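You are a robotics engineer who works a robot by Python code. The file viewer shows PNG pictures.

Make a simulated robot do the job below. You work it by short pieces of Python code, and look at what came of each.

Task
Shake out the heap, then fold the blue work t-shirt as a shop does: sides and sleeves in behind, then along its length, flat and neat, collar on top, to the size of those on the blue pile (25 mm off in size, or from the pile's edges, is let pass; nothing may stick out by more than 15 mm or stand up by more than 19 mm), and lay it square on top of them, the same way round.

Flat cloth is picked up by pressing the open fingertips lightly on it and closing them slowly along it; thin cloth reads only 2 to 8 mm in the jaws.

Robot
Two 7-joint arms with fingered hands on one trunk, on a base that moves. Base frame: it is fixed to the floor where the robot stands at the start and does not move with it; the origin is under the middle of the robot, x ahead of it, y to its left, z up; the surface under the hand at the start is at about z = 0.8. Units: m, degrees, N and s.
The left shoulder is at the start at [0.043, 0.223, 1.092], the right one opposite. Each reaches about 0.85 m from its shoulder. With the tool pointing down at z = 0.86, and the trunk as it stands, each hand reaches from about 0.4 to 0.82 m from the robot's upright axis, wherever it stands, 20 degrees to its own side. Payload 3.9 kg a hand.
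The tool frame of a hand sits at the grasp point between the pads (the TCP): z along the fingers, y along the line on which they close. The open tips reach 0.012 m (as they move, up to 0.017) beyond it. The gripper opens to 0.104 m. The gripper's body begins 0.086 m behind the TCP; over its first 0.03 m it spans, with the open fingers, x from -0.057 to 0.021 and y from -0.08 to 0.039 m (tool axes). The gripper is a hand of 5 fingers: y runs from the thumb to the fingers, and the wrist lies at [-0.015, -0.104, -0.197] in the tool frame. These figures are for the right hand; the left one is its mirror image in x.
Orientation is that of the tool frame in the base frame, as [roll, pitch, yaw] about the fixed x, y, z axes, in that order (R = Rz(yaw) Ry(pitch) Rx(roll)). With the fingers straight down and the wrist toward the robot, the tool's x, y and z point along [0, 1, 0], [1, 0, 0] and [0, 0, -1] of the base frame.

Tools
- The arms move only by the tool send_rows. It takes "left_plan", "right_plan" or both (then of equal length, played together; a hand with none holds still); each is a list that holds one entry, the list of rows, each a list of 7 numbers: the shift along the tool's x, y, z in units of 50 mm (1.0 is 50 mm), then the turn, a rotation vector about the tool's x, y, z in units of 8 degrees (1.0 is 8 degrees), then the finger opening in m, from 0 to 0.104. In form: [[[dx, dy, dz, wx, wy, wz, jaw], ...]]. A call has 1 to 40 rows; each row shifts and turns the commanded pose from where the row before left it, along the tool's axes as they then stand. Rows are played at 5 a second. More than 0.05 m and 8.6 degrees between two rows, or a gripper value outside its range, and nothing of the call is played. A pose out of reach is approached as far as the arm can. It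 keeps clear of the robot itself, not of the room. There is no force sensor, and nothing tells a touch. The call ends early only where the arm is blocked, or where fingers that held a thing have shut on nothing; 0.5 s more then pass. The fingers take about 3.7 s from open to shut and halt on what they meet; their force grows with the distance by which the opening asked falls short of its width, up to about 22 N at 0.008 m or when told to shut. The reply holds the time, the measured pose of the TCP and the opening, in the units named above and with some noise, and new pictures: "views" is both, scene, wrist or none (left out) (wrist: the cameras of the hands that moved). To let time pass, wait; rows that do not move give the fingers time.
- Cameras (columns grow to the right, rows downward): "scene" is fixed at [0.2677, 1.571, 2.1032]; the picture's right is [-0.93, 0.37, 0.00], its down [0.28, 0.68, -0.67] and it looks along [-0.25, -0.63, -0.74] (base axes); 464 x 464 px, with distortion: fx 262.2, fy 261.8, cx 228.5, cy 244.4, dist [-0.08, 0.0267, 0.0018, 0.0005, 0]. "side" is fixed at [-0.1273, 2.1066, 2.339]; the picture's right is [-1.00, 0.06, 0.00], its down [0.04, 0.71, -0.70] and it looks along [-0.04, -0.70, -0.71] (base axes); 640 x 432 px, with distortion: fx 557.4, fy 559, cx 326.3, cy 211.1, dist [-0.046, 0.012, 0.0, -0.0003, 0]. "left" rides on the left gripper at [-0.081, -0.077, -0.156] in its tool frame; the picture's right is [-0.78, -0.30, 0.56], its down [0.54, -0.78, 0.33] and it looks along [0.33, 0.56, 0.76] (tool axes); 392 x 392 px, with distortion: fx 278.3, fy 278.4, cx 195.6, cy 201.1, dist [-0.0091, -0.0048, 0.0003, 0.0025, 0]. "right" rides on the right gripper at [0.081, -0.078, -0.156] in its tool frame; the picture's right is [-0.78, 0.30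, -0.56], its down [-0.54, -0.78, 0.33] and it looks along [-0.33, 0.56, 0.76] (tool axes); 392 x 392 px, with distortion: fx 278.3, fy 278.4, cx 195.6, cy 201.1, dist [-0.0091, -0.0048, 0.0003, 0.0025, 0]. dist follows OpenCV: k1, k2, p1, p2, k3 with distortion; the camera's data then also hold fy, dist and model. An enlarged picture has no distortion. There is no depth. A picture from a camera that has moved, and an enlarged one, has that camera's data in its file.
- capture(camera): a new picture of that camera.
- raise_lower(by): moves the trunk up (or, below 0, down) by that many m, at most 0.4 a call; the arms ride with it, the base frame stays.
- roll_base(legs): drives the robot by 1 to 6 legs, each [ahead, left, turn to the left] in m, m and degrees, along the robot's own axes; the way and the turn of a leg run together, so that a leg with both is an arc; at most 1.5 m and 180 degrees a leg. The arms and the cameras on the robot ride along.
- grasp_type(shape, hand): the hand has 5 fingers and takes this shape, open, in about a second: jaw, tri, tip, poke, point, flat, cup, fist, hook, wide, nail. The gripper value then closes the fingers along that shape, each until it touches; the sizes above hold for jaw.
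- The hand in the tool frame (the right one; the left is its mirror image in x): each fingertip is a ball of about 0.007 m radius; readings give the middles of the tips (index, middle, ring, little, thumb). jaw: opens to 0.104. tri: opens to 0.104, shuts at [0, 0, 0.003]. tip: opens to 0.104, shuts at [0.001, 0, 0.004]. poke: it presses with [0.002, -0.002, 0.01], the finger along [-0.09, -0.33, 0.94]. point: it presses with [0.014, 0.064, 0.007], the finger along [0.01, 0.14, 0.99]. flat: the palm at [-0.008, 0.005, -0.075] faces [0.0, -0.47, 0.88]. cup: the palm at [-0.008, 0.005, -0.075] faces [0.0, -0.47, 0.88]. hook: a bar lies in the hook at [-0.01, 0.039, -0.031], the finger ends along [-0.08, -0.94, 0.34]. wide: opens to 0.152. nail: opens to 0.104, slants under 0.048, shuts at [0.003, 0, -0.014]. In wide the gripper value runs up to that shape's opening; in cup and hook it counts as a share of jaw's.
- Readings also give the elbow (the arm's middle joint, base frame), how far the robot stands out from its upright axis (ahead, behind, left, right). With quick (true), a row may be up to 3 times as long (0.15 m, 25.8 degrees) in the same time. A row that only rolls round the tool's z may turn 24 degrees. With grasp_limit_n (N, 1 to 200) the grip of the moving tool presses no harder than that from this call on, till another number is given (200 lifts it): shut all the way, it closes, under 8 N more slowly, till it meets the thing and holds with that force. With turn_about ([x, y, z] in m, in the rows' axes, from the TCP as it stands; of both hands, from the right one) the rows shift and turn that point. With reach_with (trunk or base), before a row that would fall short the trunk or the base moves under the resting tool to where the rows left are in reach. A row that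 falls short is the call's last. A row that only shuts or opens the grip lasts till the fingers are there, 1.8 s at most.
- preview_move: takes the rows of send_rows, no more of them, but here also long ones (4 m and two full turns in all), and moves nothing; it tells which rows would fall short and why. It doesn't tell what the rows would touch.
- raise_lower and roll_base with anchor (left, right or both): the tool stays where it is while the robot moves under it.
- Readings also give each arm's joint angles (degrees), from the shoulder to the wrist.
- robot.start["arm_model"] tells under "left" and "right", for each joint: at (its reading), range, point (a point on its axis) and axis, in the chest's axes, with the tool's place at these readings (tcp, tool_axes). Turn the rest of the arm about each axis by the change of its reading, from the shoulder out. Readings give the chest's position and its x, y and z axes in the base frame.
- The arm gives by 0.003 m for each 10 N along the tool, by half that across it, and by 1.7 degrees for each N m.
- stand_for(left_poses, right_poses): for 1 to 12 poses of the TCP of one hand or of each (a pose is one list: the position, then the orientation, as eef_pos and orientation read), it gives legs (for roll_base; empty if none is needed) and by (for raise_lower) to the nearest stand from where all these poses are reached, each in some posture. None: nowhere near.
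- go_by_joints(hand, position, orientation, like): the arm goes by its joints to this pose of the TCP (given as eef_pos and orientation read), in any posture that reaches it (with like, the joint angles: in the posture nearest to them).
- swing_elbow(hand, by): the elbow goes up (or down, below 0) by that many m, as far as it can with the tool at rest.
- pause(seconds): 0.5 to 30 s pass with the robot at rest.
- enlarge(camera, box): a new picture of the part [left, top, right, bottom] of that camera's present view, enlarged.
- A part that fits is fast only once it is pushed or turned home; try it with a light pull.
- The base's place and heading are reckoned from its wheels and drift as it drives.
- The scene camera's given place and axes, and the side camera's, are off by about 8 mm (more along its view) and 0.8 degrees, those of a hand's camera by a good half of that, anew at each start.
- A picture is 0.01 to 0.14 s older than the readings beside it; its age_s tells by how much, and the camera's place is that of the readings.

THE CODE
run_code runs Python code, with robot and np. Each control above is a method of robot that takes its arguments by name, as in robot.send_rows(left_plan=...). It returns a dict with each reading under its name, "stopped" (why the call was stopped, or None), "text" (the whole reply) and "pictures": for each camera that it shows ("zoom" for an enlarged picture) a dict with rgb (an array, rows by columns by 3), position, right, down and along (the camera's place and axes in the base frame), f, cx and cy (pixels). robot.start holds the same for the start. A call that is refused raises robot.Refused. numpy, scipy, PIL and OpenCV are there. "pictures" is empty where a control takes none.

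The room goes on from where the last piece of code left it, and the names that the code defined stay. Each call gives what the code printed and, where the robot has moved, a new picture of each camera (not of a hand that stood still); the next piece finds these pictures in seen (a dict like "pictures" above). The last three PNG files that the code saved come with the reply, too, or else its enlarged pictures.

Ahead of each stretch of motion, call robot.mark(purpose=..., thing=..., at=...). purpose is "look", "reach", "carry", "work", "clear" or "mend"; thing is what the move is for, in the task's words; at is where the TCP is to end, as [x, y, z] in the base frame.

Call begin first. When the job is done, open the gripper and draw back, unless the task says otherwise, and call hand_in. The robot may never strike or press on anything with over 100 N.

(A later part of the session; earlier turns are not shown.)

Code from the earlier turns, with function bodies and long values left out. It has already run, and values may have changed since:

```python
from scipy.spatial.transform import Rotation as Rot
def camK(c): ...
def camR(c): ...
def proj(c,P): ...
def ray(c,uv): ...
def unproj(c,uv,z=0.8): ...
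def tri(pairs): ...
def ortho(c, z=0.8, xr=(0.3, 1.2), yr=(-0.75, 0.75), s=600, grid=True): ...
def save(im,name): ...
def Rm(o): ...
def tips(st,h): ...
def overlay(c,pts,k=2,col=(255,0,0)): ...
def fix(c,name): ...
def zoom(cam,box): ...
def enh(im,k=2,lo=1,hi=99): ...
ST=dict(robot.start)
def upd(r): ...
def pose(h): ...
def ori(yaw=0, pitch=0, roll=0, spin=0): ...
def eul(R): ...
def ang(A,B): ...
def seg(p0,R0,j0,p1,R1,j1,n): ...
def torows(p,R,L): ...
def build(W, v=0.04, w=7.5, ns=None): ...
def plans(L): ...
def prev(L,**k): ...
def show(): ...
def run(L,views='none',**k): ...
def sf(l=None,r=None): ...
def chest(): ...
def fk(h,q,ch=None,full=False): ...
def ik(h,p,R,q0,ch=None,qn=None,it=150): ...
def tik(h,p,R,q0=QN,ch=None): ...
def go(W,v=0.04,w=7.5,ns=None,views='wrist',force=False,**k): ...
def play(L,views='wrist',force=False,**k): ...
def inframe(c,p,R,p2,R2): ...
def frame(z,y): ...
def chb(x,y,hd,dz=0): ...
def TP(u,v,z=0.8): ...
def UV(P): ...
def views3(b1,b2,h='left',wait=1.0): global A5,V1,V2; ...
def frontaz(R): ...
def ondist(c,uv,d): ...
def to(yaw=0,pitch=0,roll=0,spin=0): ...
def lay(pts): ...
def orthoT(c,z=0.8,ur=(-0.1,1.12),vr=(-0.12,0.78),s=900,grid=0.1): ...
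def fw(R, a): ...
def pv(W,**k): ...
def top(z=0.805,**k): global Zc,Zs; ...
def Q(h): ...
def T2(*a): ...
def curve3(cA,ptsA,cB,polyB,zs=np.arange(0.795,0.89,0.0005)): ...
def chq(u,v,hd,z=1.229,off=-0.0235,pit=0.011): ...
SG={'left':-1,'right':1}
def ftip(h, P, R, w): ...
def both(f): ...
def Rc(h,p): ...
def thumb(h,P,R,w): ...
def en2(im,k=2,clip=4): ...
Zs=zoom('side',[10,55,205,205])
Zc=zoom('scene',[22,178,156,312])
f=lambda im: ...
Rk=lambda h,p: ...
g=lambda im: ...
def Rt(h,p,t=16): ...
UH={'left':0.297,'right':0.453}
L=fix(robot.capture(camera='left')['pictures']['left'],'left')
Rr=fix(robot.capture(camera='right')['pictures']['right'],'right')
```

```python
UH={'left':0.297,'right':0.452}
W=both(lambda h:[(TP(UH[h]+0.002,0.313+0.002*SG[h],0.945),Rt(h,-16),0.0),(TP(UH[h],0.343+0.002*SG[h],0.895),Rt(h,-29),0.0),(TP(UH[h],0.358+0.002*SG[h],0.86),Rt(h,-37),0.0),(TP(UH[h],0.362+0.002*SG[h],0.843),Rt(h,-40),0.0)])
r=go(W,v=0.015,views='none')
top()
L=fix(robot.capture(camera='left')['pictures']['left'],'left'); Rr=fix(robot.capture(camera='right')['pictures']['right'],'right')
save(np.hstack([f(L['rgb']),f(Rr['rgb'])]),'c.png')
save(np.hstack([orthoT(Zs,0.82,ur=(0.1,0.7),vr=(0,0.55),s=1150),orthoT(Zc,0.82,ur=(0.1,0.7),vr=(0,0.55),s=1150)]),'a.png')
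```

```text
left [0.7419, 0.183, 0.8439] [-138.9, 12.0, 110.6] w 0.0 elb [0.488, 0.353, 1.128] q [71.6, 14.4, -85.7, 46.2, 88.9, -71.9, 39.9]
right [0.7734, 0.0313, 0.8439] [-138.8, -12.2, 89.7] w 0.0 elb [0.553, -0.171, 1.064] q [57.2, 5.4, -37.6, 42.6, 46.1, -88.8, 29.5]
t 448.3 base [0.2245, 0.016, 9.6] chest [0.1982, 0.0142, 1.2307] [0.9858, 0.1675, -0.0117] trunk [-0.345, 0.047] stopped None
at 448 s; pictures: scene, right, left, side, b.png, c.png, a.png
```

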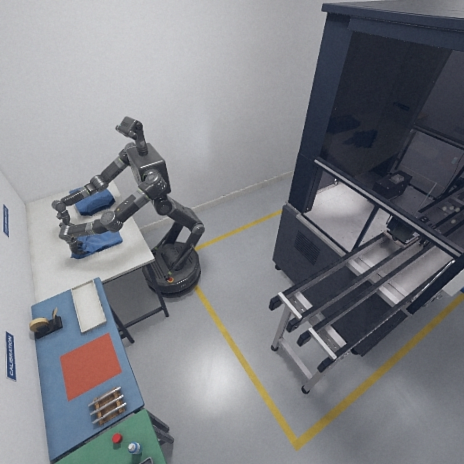

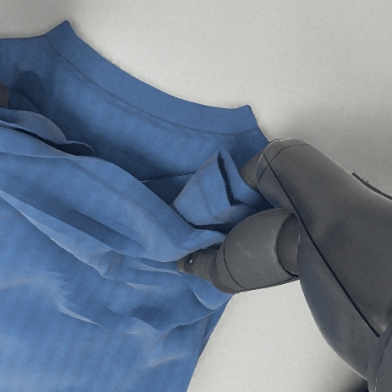

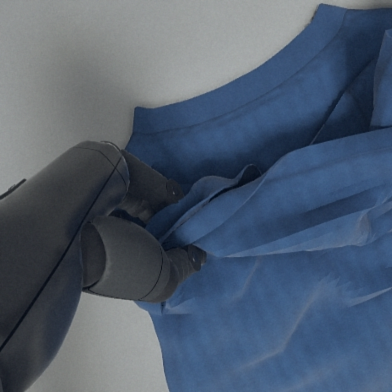

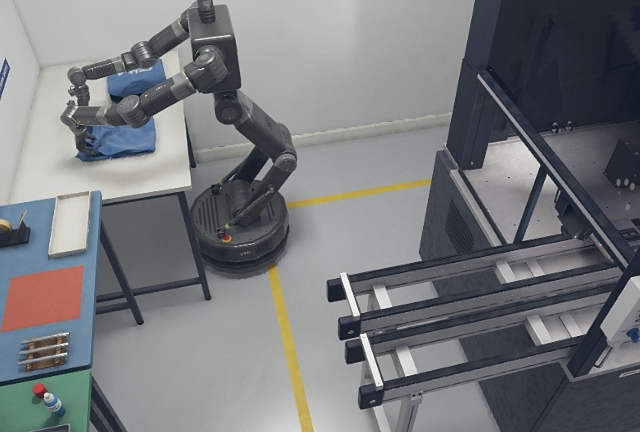

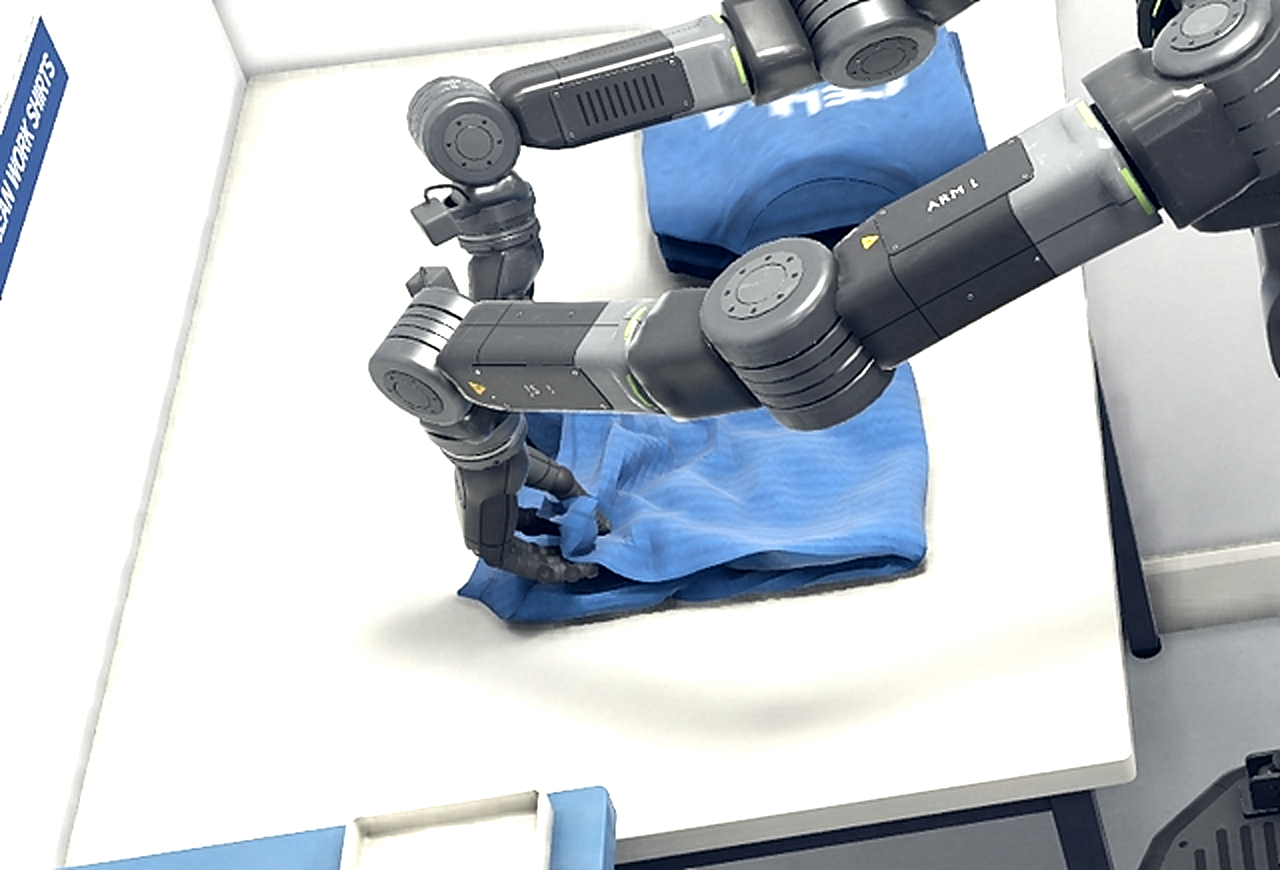

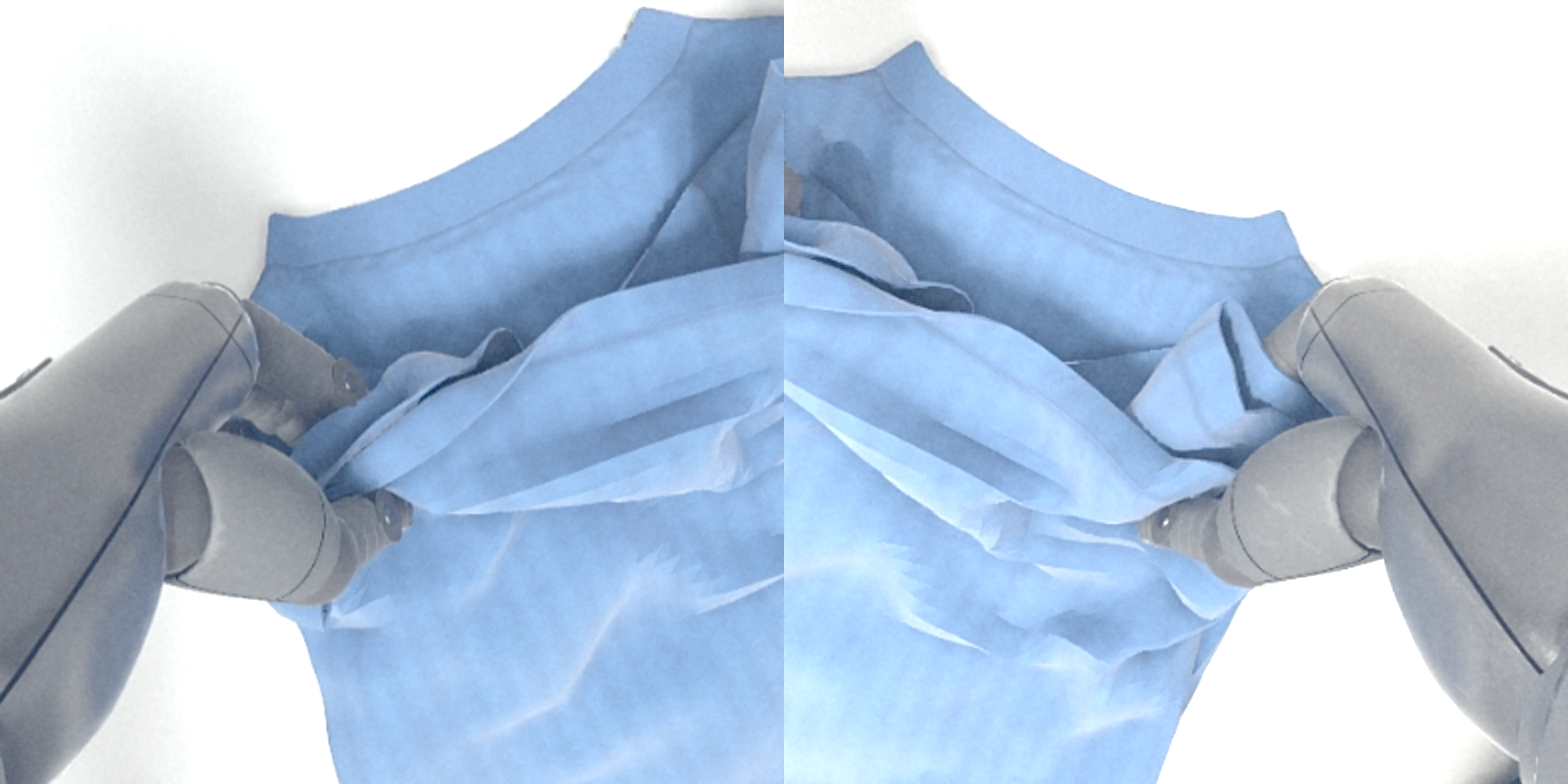

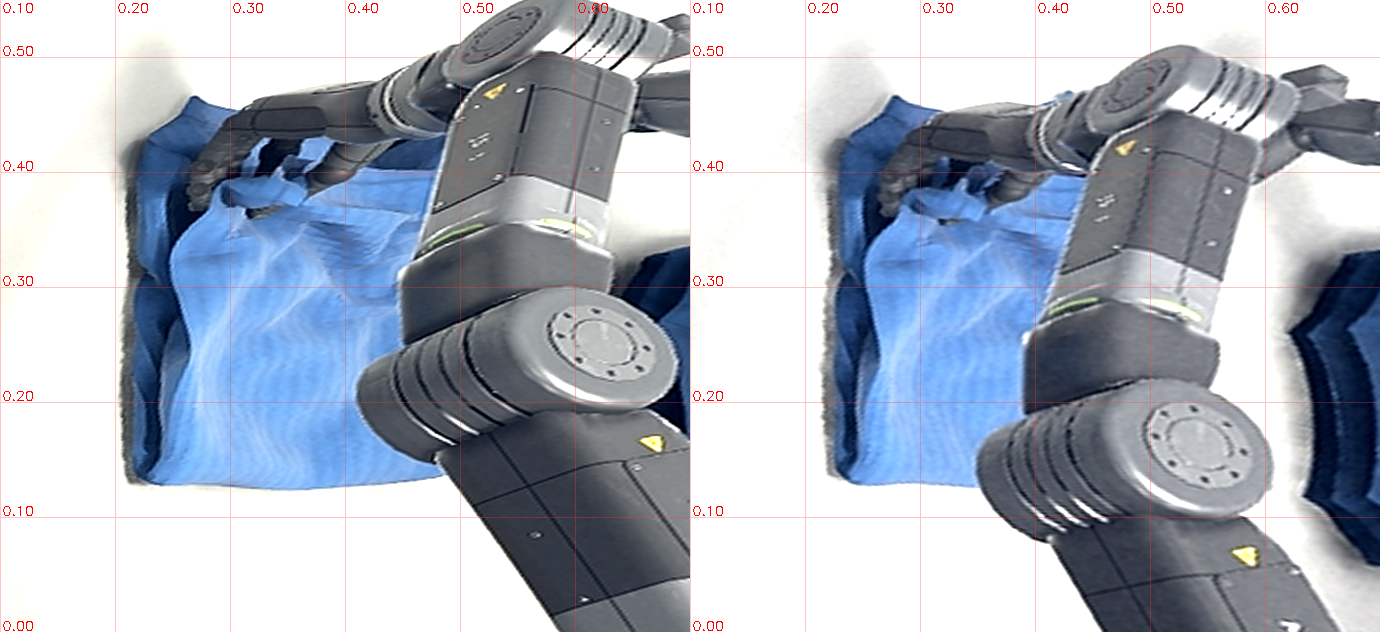

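```python
robot.mark(purpose='clear',thing='hem of the blue work t-shirt',at=list(map(float,TP(0.47,0.44,0.90))))
W=both(lambda h:[(TP(UH[h],0.369+0.002*SG[h],0.841),Rt(h,-39),0.0),(TP(UH[h],0.371+0.002*SG[h],0.842),Rt(h,-38),0.016),(TP(UH[h],0.405,0.841),Rt(h,-25),0.016),(TP(UH[h],0.44,0.836),Rt(h,-8),0.016),(TP(UH[h],0.458,0.85),Rt(h,0),0.016),(TP(UH[h]+0.03*SG[h],0.445,0.90),Rt(h,0,10),0.03)])
r=go(W,v=0.012,ns=[None,4,None,None,None,None],views='none')
top()
L=fix(robot.capture(camera='left')['pictures']['left'],'left'); Rr=fix(robot.capture(camera='right')['pictures']['right'],'right')
save(np.hstack([f(L['rgb']),f(Rr['rgb'])]),'c.png')
save(np.hstack([orthoT(Zs,0.82,ur=(0.1,0.7),vr=(0,0.55),s=1150),orthoT(Zc,0.82,ur=(0.1,0.7),vr=(0,0.55),s=1150)]),'a.png')
```

```text
left [0.8199, 0.2274, 0.9003] [-180.0, 10.1, 100.1] w 0.0297 elb [0.461, 0.422, 1.161] q [77.0, 27.8, -93.1, 73.8, 52.8, -48.4, 64.6]
right [0.8573, 0.0157, 0.9001] [179.7, -9.8, 100.0] w 0.03 elb [0.528, -0.236, 1.03] q [48.4, 16.1, -39.2, 73.6, 27.1, -68.4, 35.1]
t 452.6 base [0.2245, 0.016, 9.6] chest [0.1974, 0.0141, 1.2315] [0.9858, 0.1675, -0.0109] trunk [-0.345, 0.047] stopped None
at 453 s; pictures: scene, right, left, side, b.png, c.png, a.png
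```

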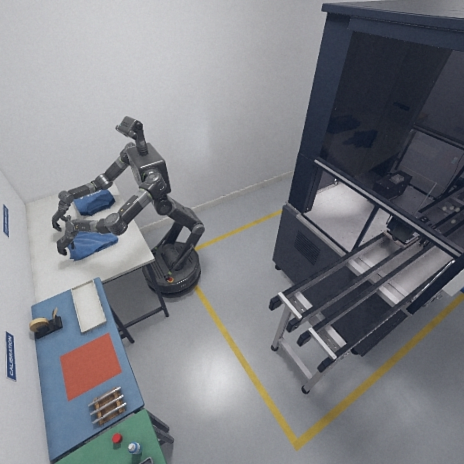

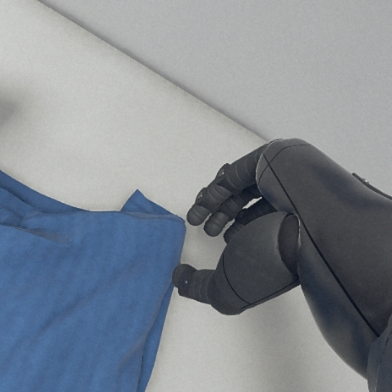

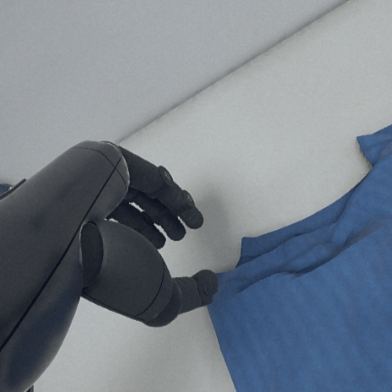

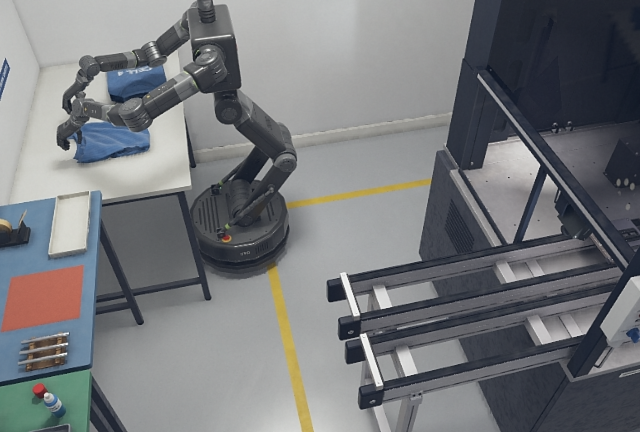

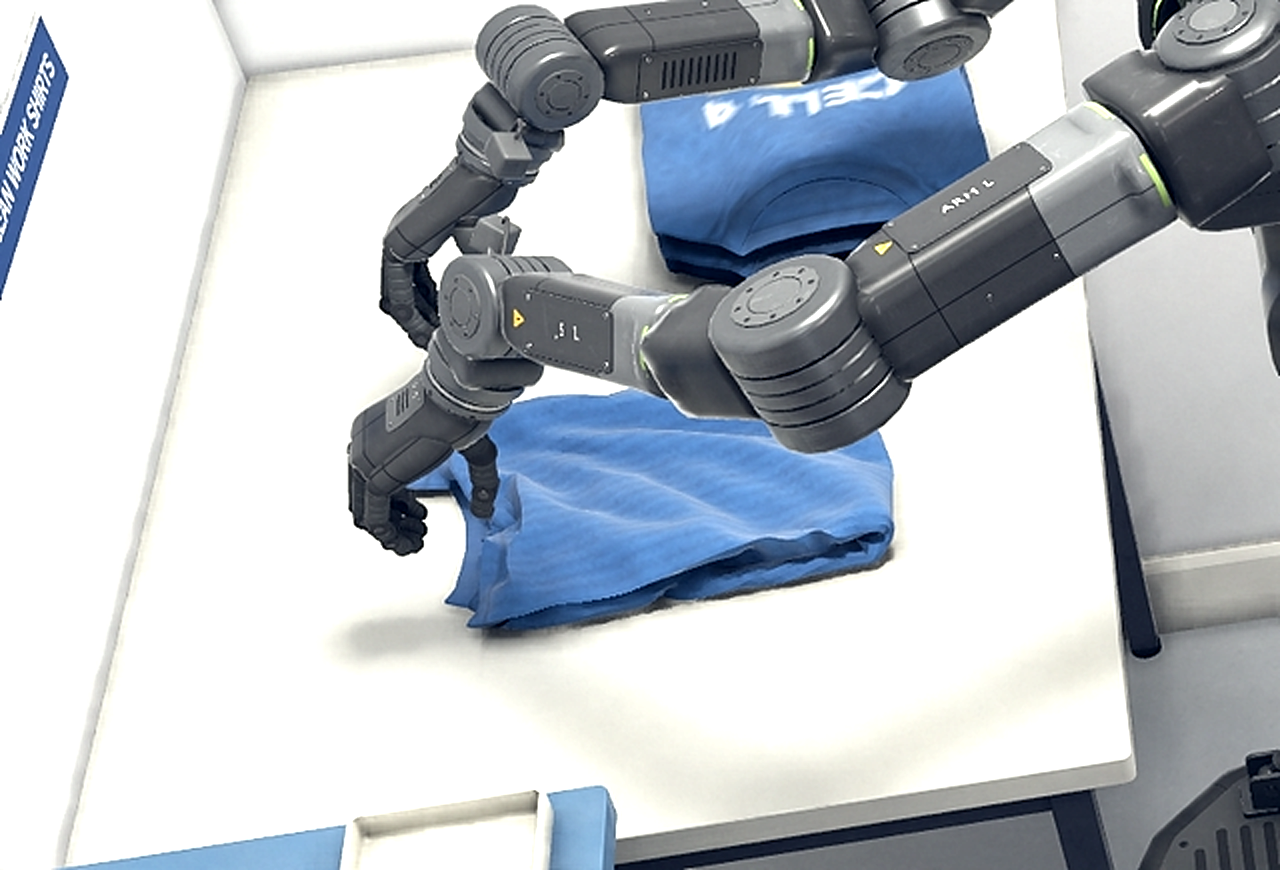

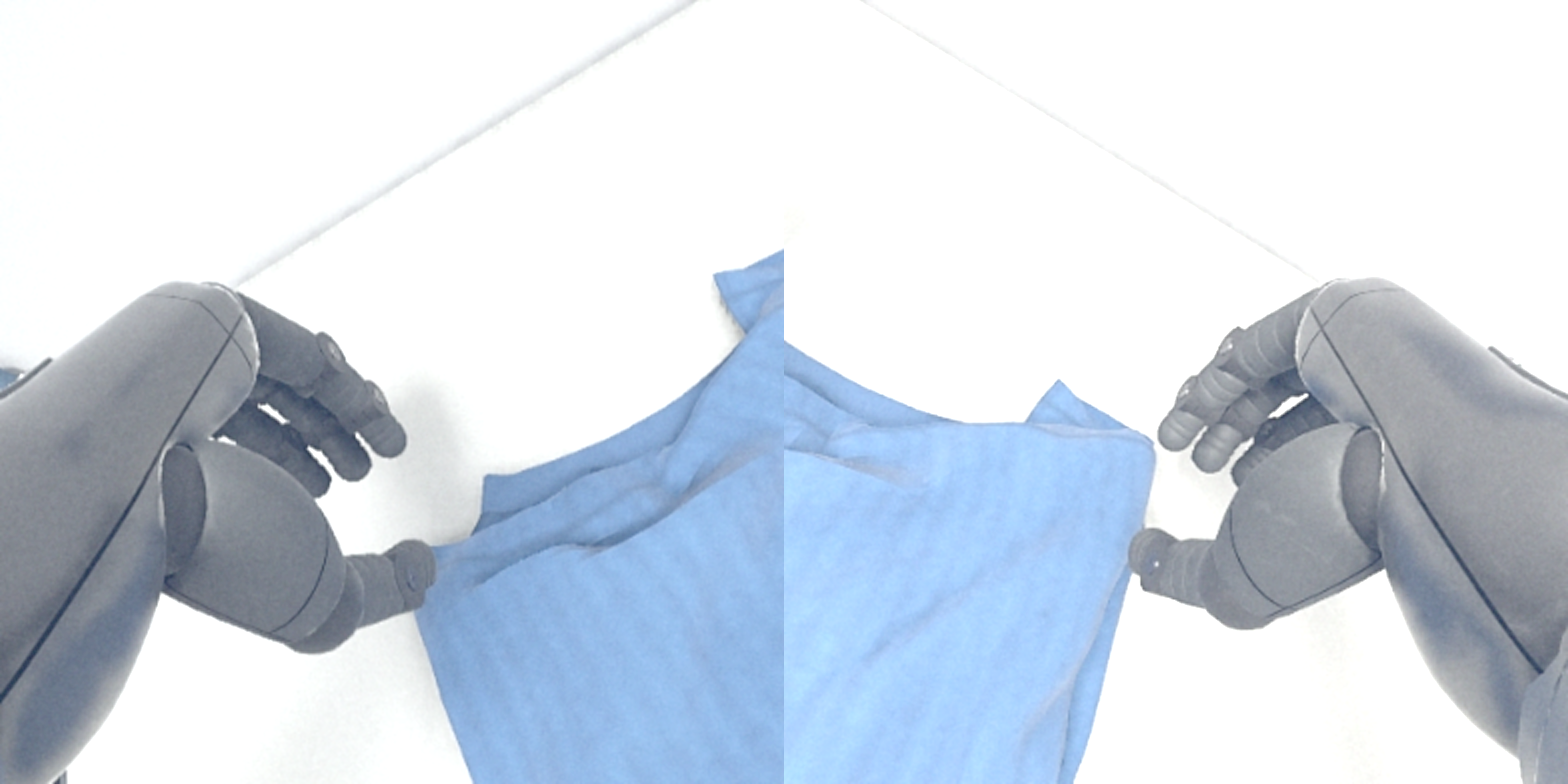

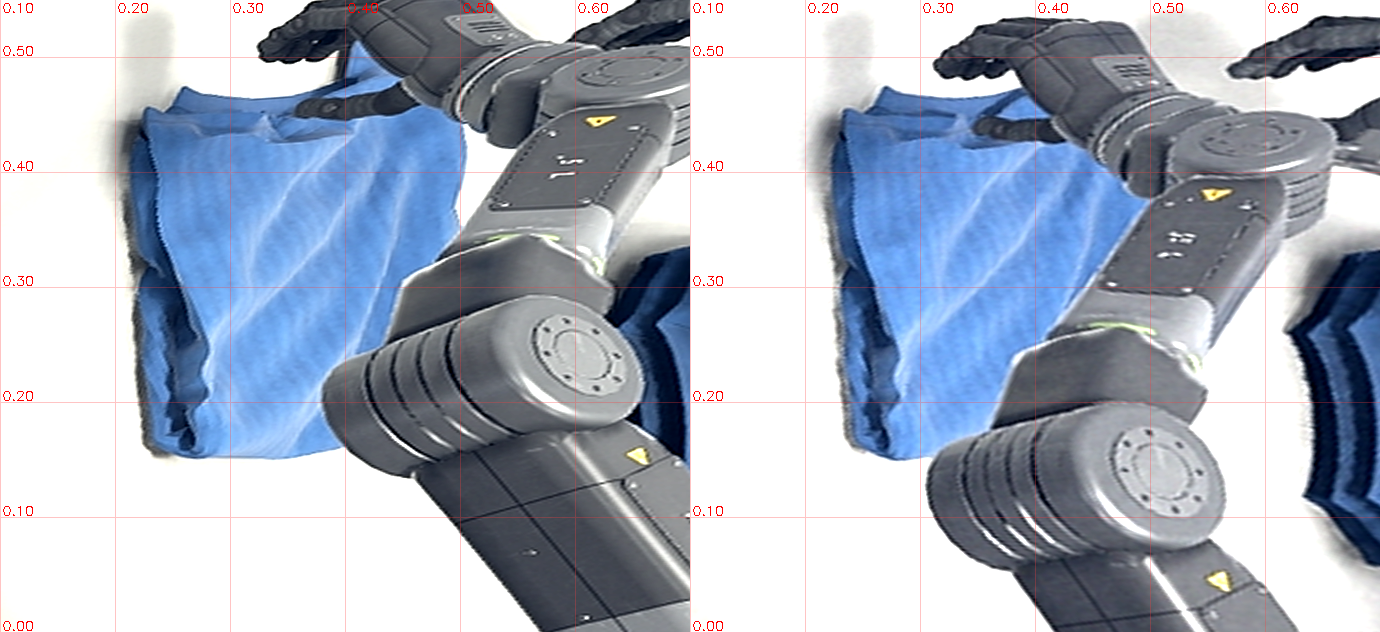

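```python
robot.mark(purpose='look',thing='folded blue work t-shirt',at=list(map(float,TP(0.58,0.25,1.0))))
W={'left':[(TP(0.2,0.36,0.96),to(0,5),0.05),(TP(0.11,0.17,0.99),to(-20,10),0.06)],'right':[(TP(0.53,0.38,0.96),to(5,5),0.05),(TP(0.56,0.24,1.0),to(15,5),0.06)]}
r=go(W,v=0.035,views='none')
top()
L=fix(robot.capture(camera='left')['pictures']['left'],'left'); Rr=fix(robot.capture(camera='right')['pictures']['right'],'right')
save(np.hstack([f(L['rgb']),f(Rr['rgb'])]),'c.png')
save(np.hstack([orthoT(Zs,0.82,ur=(0.1,0.7),vr=(0,0.55),s=1150),orthoT(Zc,0.82,ur=(0.1,0.7),vr=(0,0.55),s=1150)]),'a.png')
```

```text
left [0.5226, 0.3345, 0.9894] [169.6, 0.0, 80.0] w 0.0594 elb [0.164, 0.567, 1.225] q [80.8, 89.5, -97.5, 142.3, 39.3, -44.0, 53.2]
right [0.6718, -0.0972, 1.0012] [175.1, -0.1, 115.2] w 0.0594 elb [0.451, -0.403, 1.046] q [33.9, 46.3, -30.7, 130.2, 40.5, -86.7, 36.1]
t 456.3 base [0.2245, 0.0159, 9.6] chest [0.1949, 0.0141, 1.2309] [0.9858, 0.1676, -0.009] trunk [-0.345, 0.047] stopped None
at 456 s; pictures: scene, right, left, side, b.png, c.png, a.png
```

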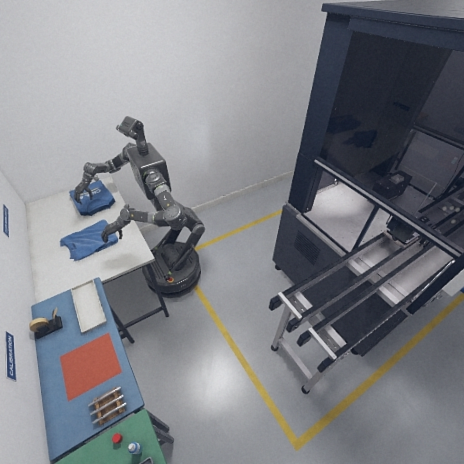

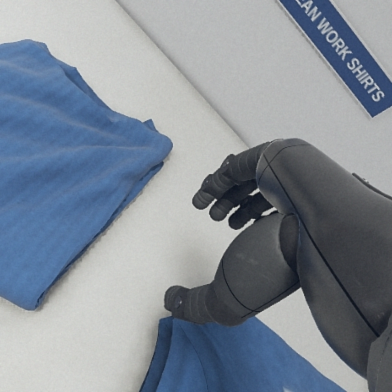

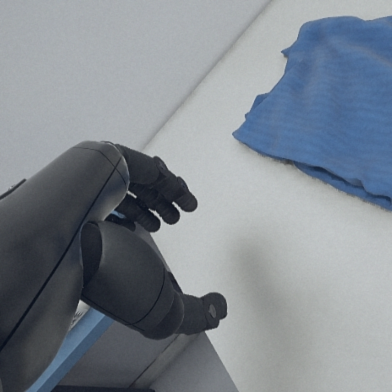

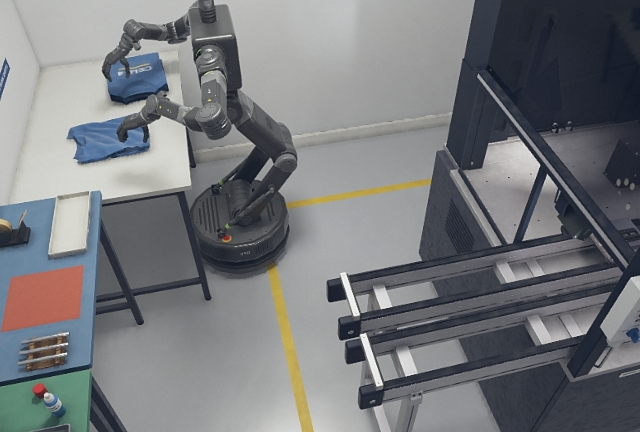

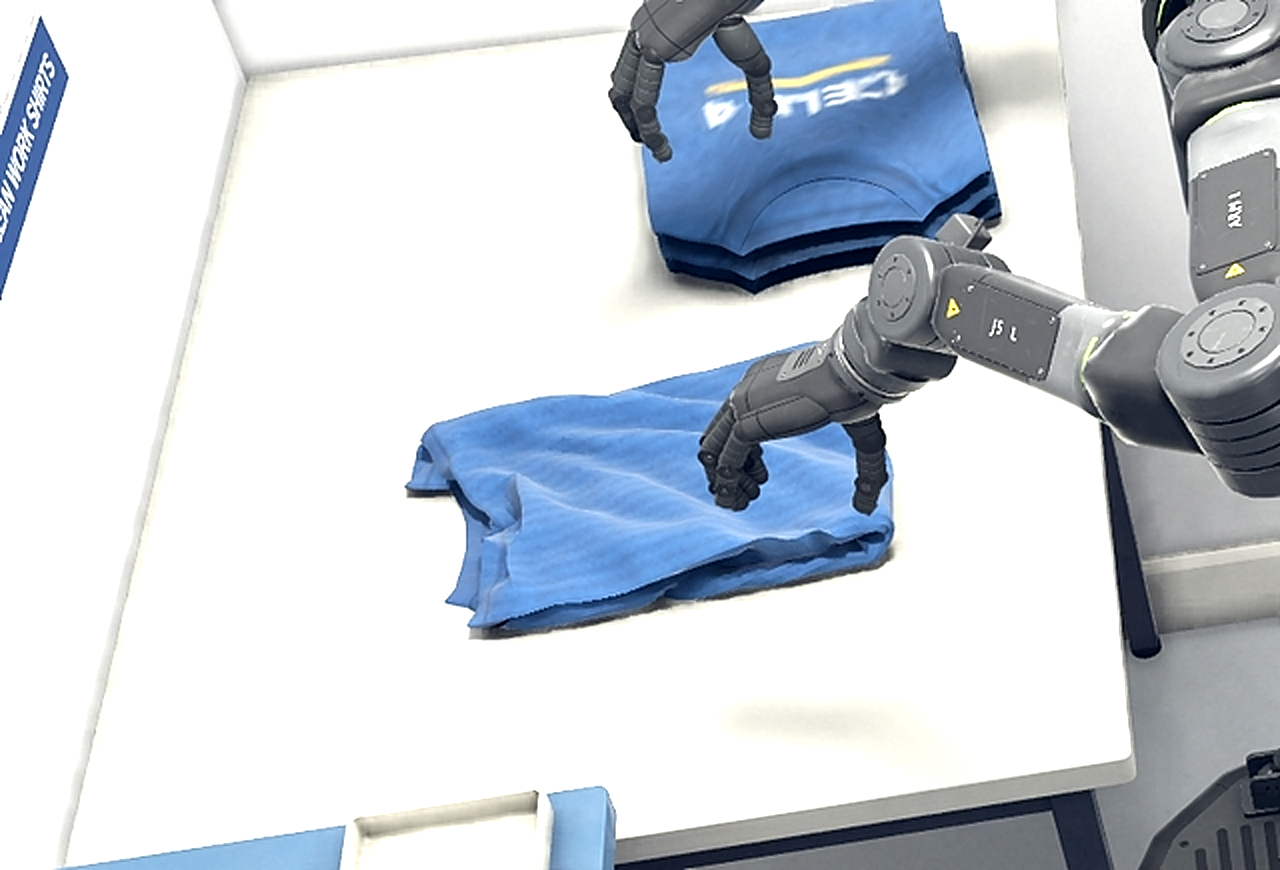

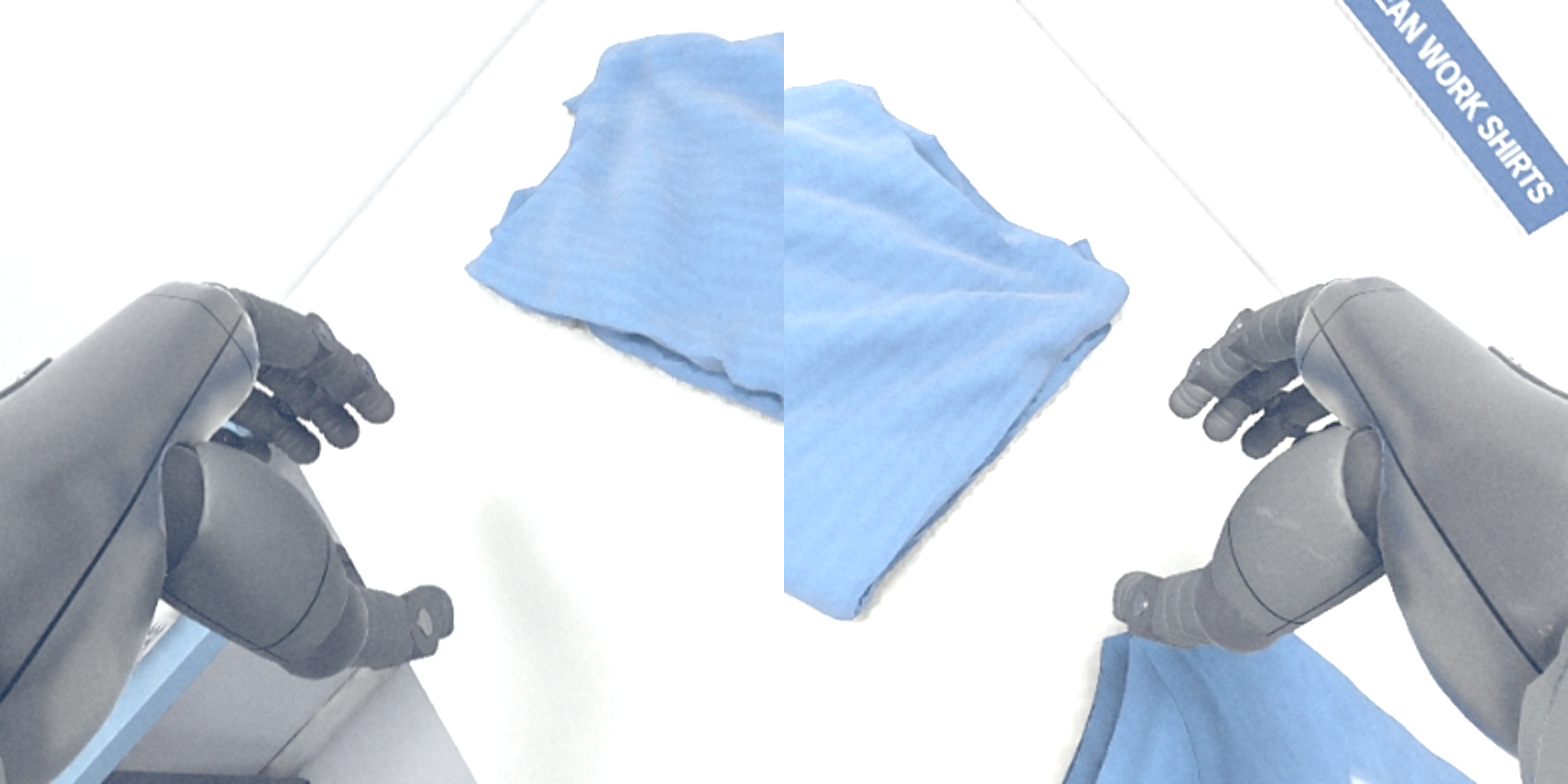

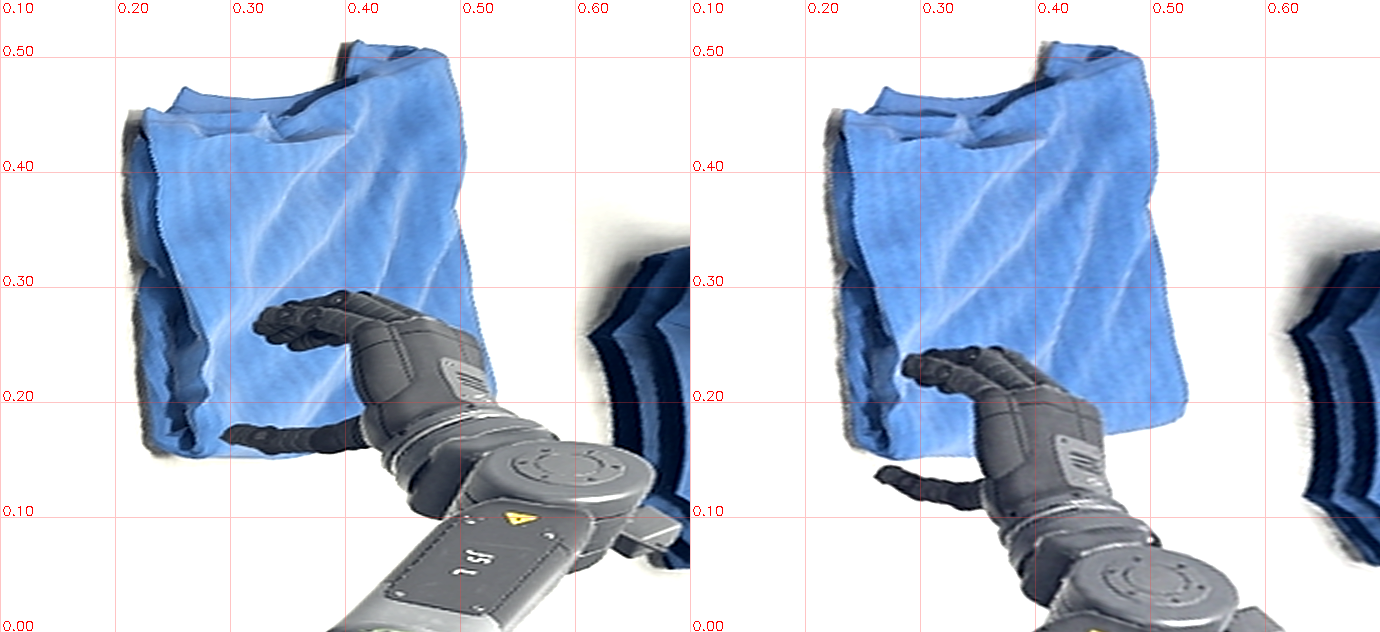

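```python
Z1=zoom('side',[60,112,105,162]); Z2=zoom('scene',[55,232,85,266]); Z4=zoom('right',[60,70,200,210]); Z3=zoom('left',[220,0,392,172])
save(enh(Z1['rgb']),'a.png'); save(enh(Z2['rgb']),'b.png'); save(np.hstack([enh(Z3['rgb']),enh(Z4['rgb'])]),'c.png')
```

```text
at 456 s; pictures: a.png, b.png, c.png
```

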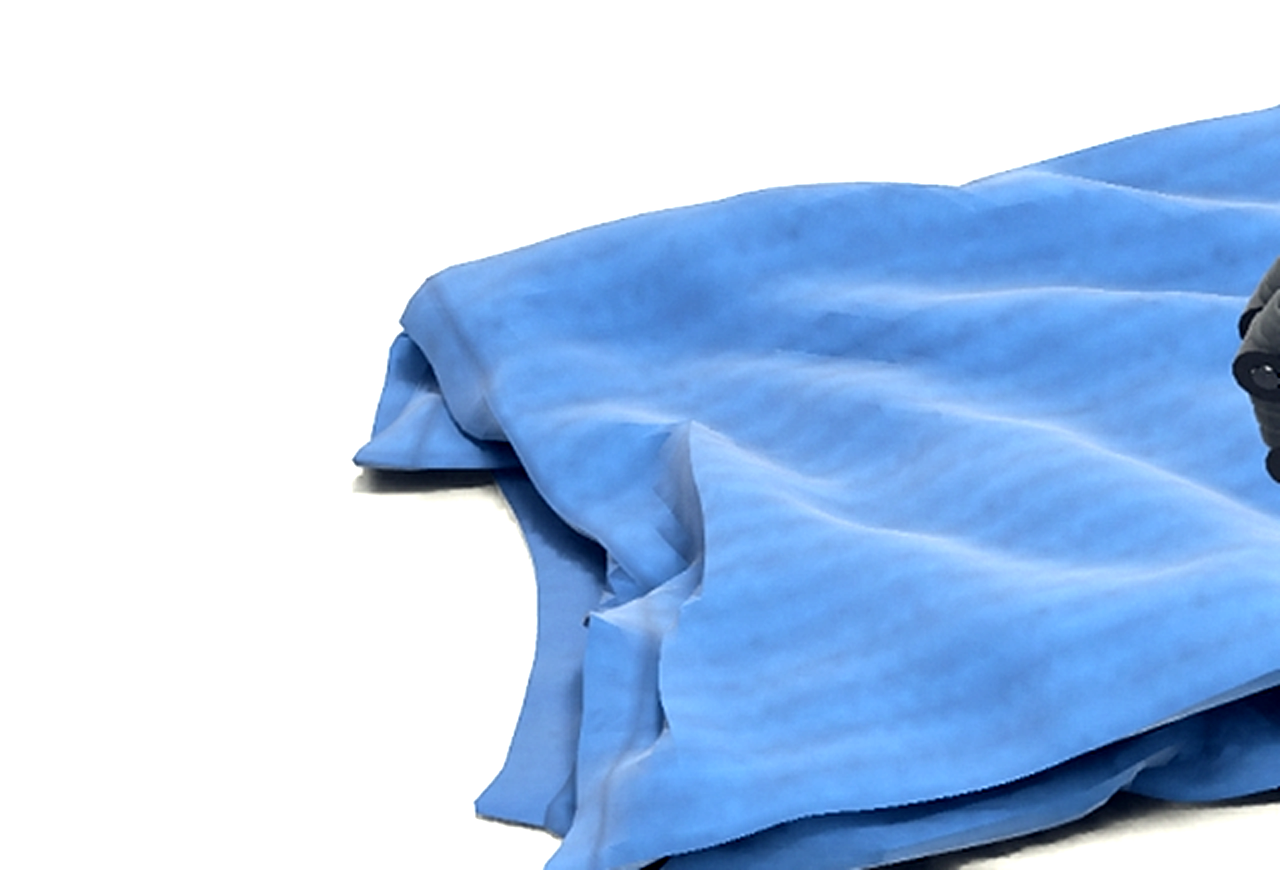

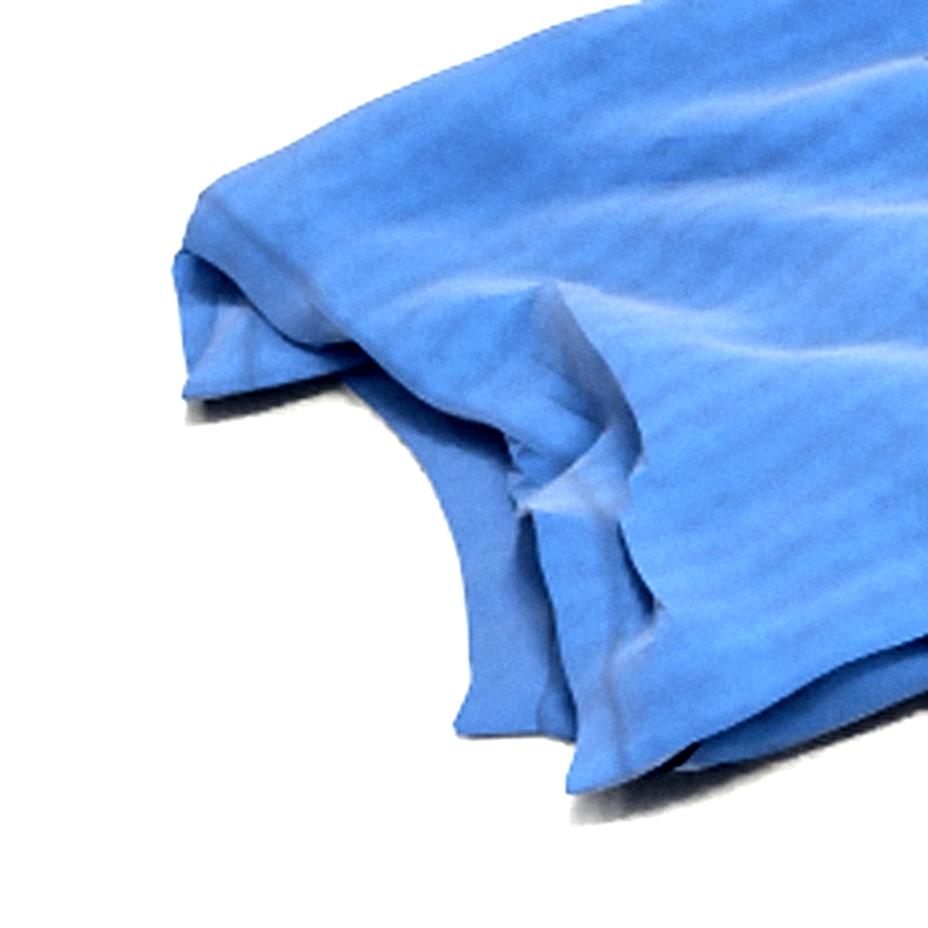

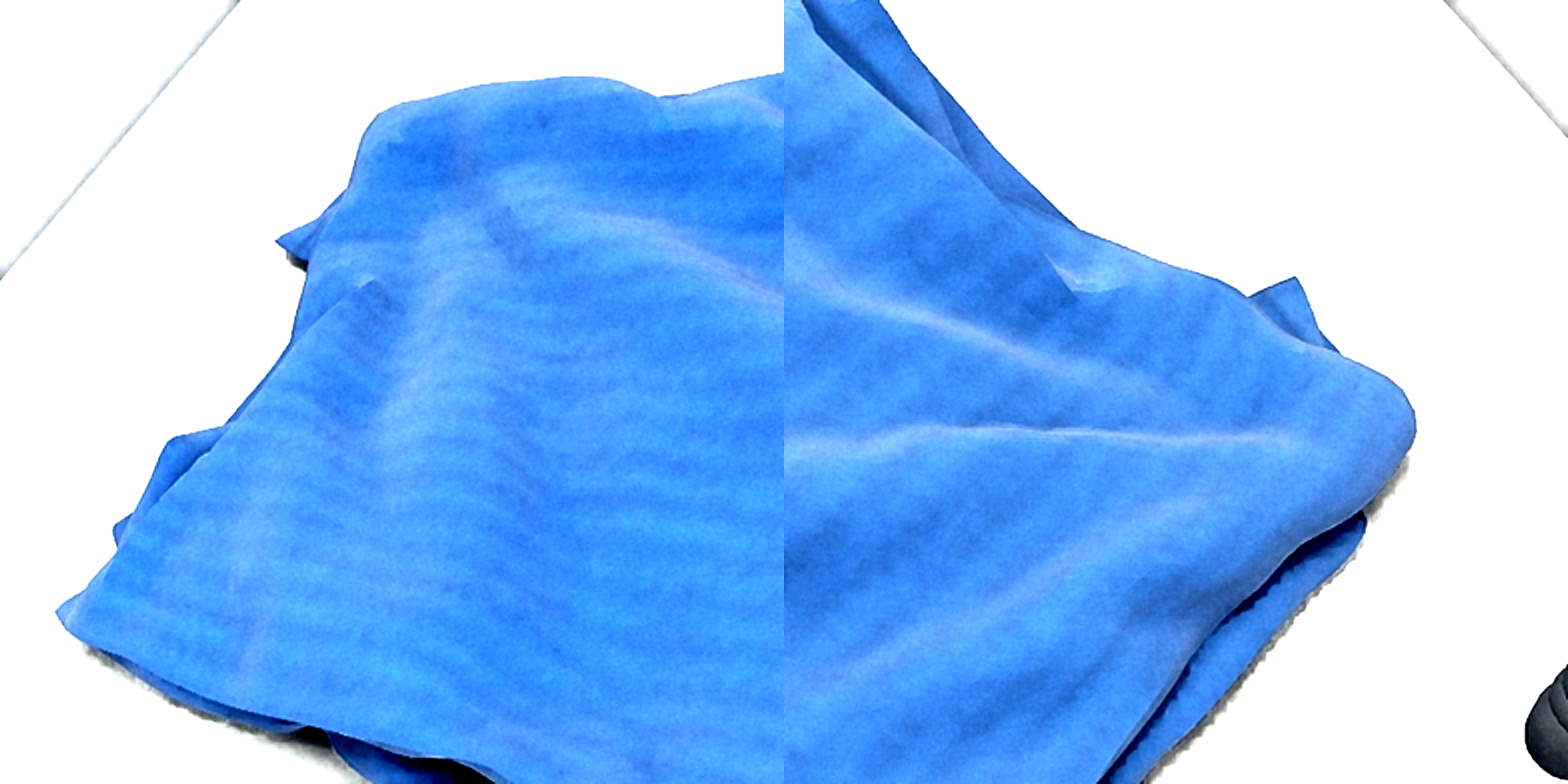

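```python
Z1=zoom('side',[100,125,152,158]); Z2=zoom('scene',[92,228,126,256]); Z4=zoom('right',[0,180,150,330]); Z3=zoom('left',[282,120,392,230])
save(enh(Z1['rgb']),'a.png'); save(enh(Z2['rgb']),'b.png'); save(np.hstack([enh(Z3['rgb']),enh(Z4['rgb'])]),'c.png')
```

```text
at 456 s; pictures: a.png, b.png, c.png
```

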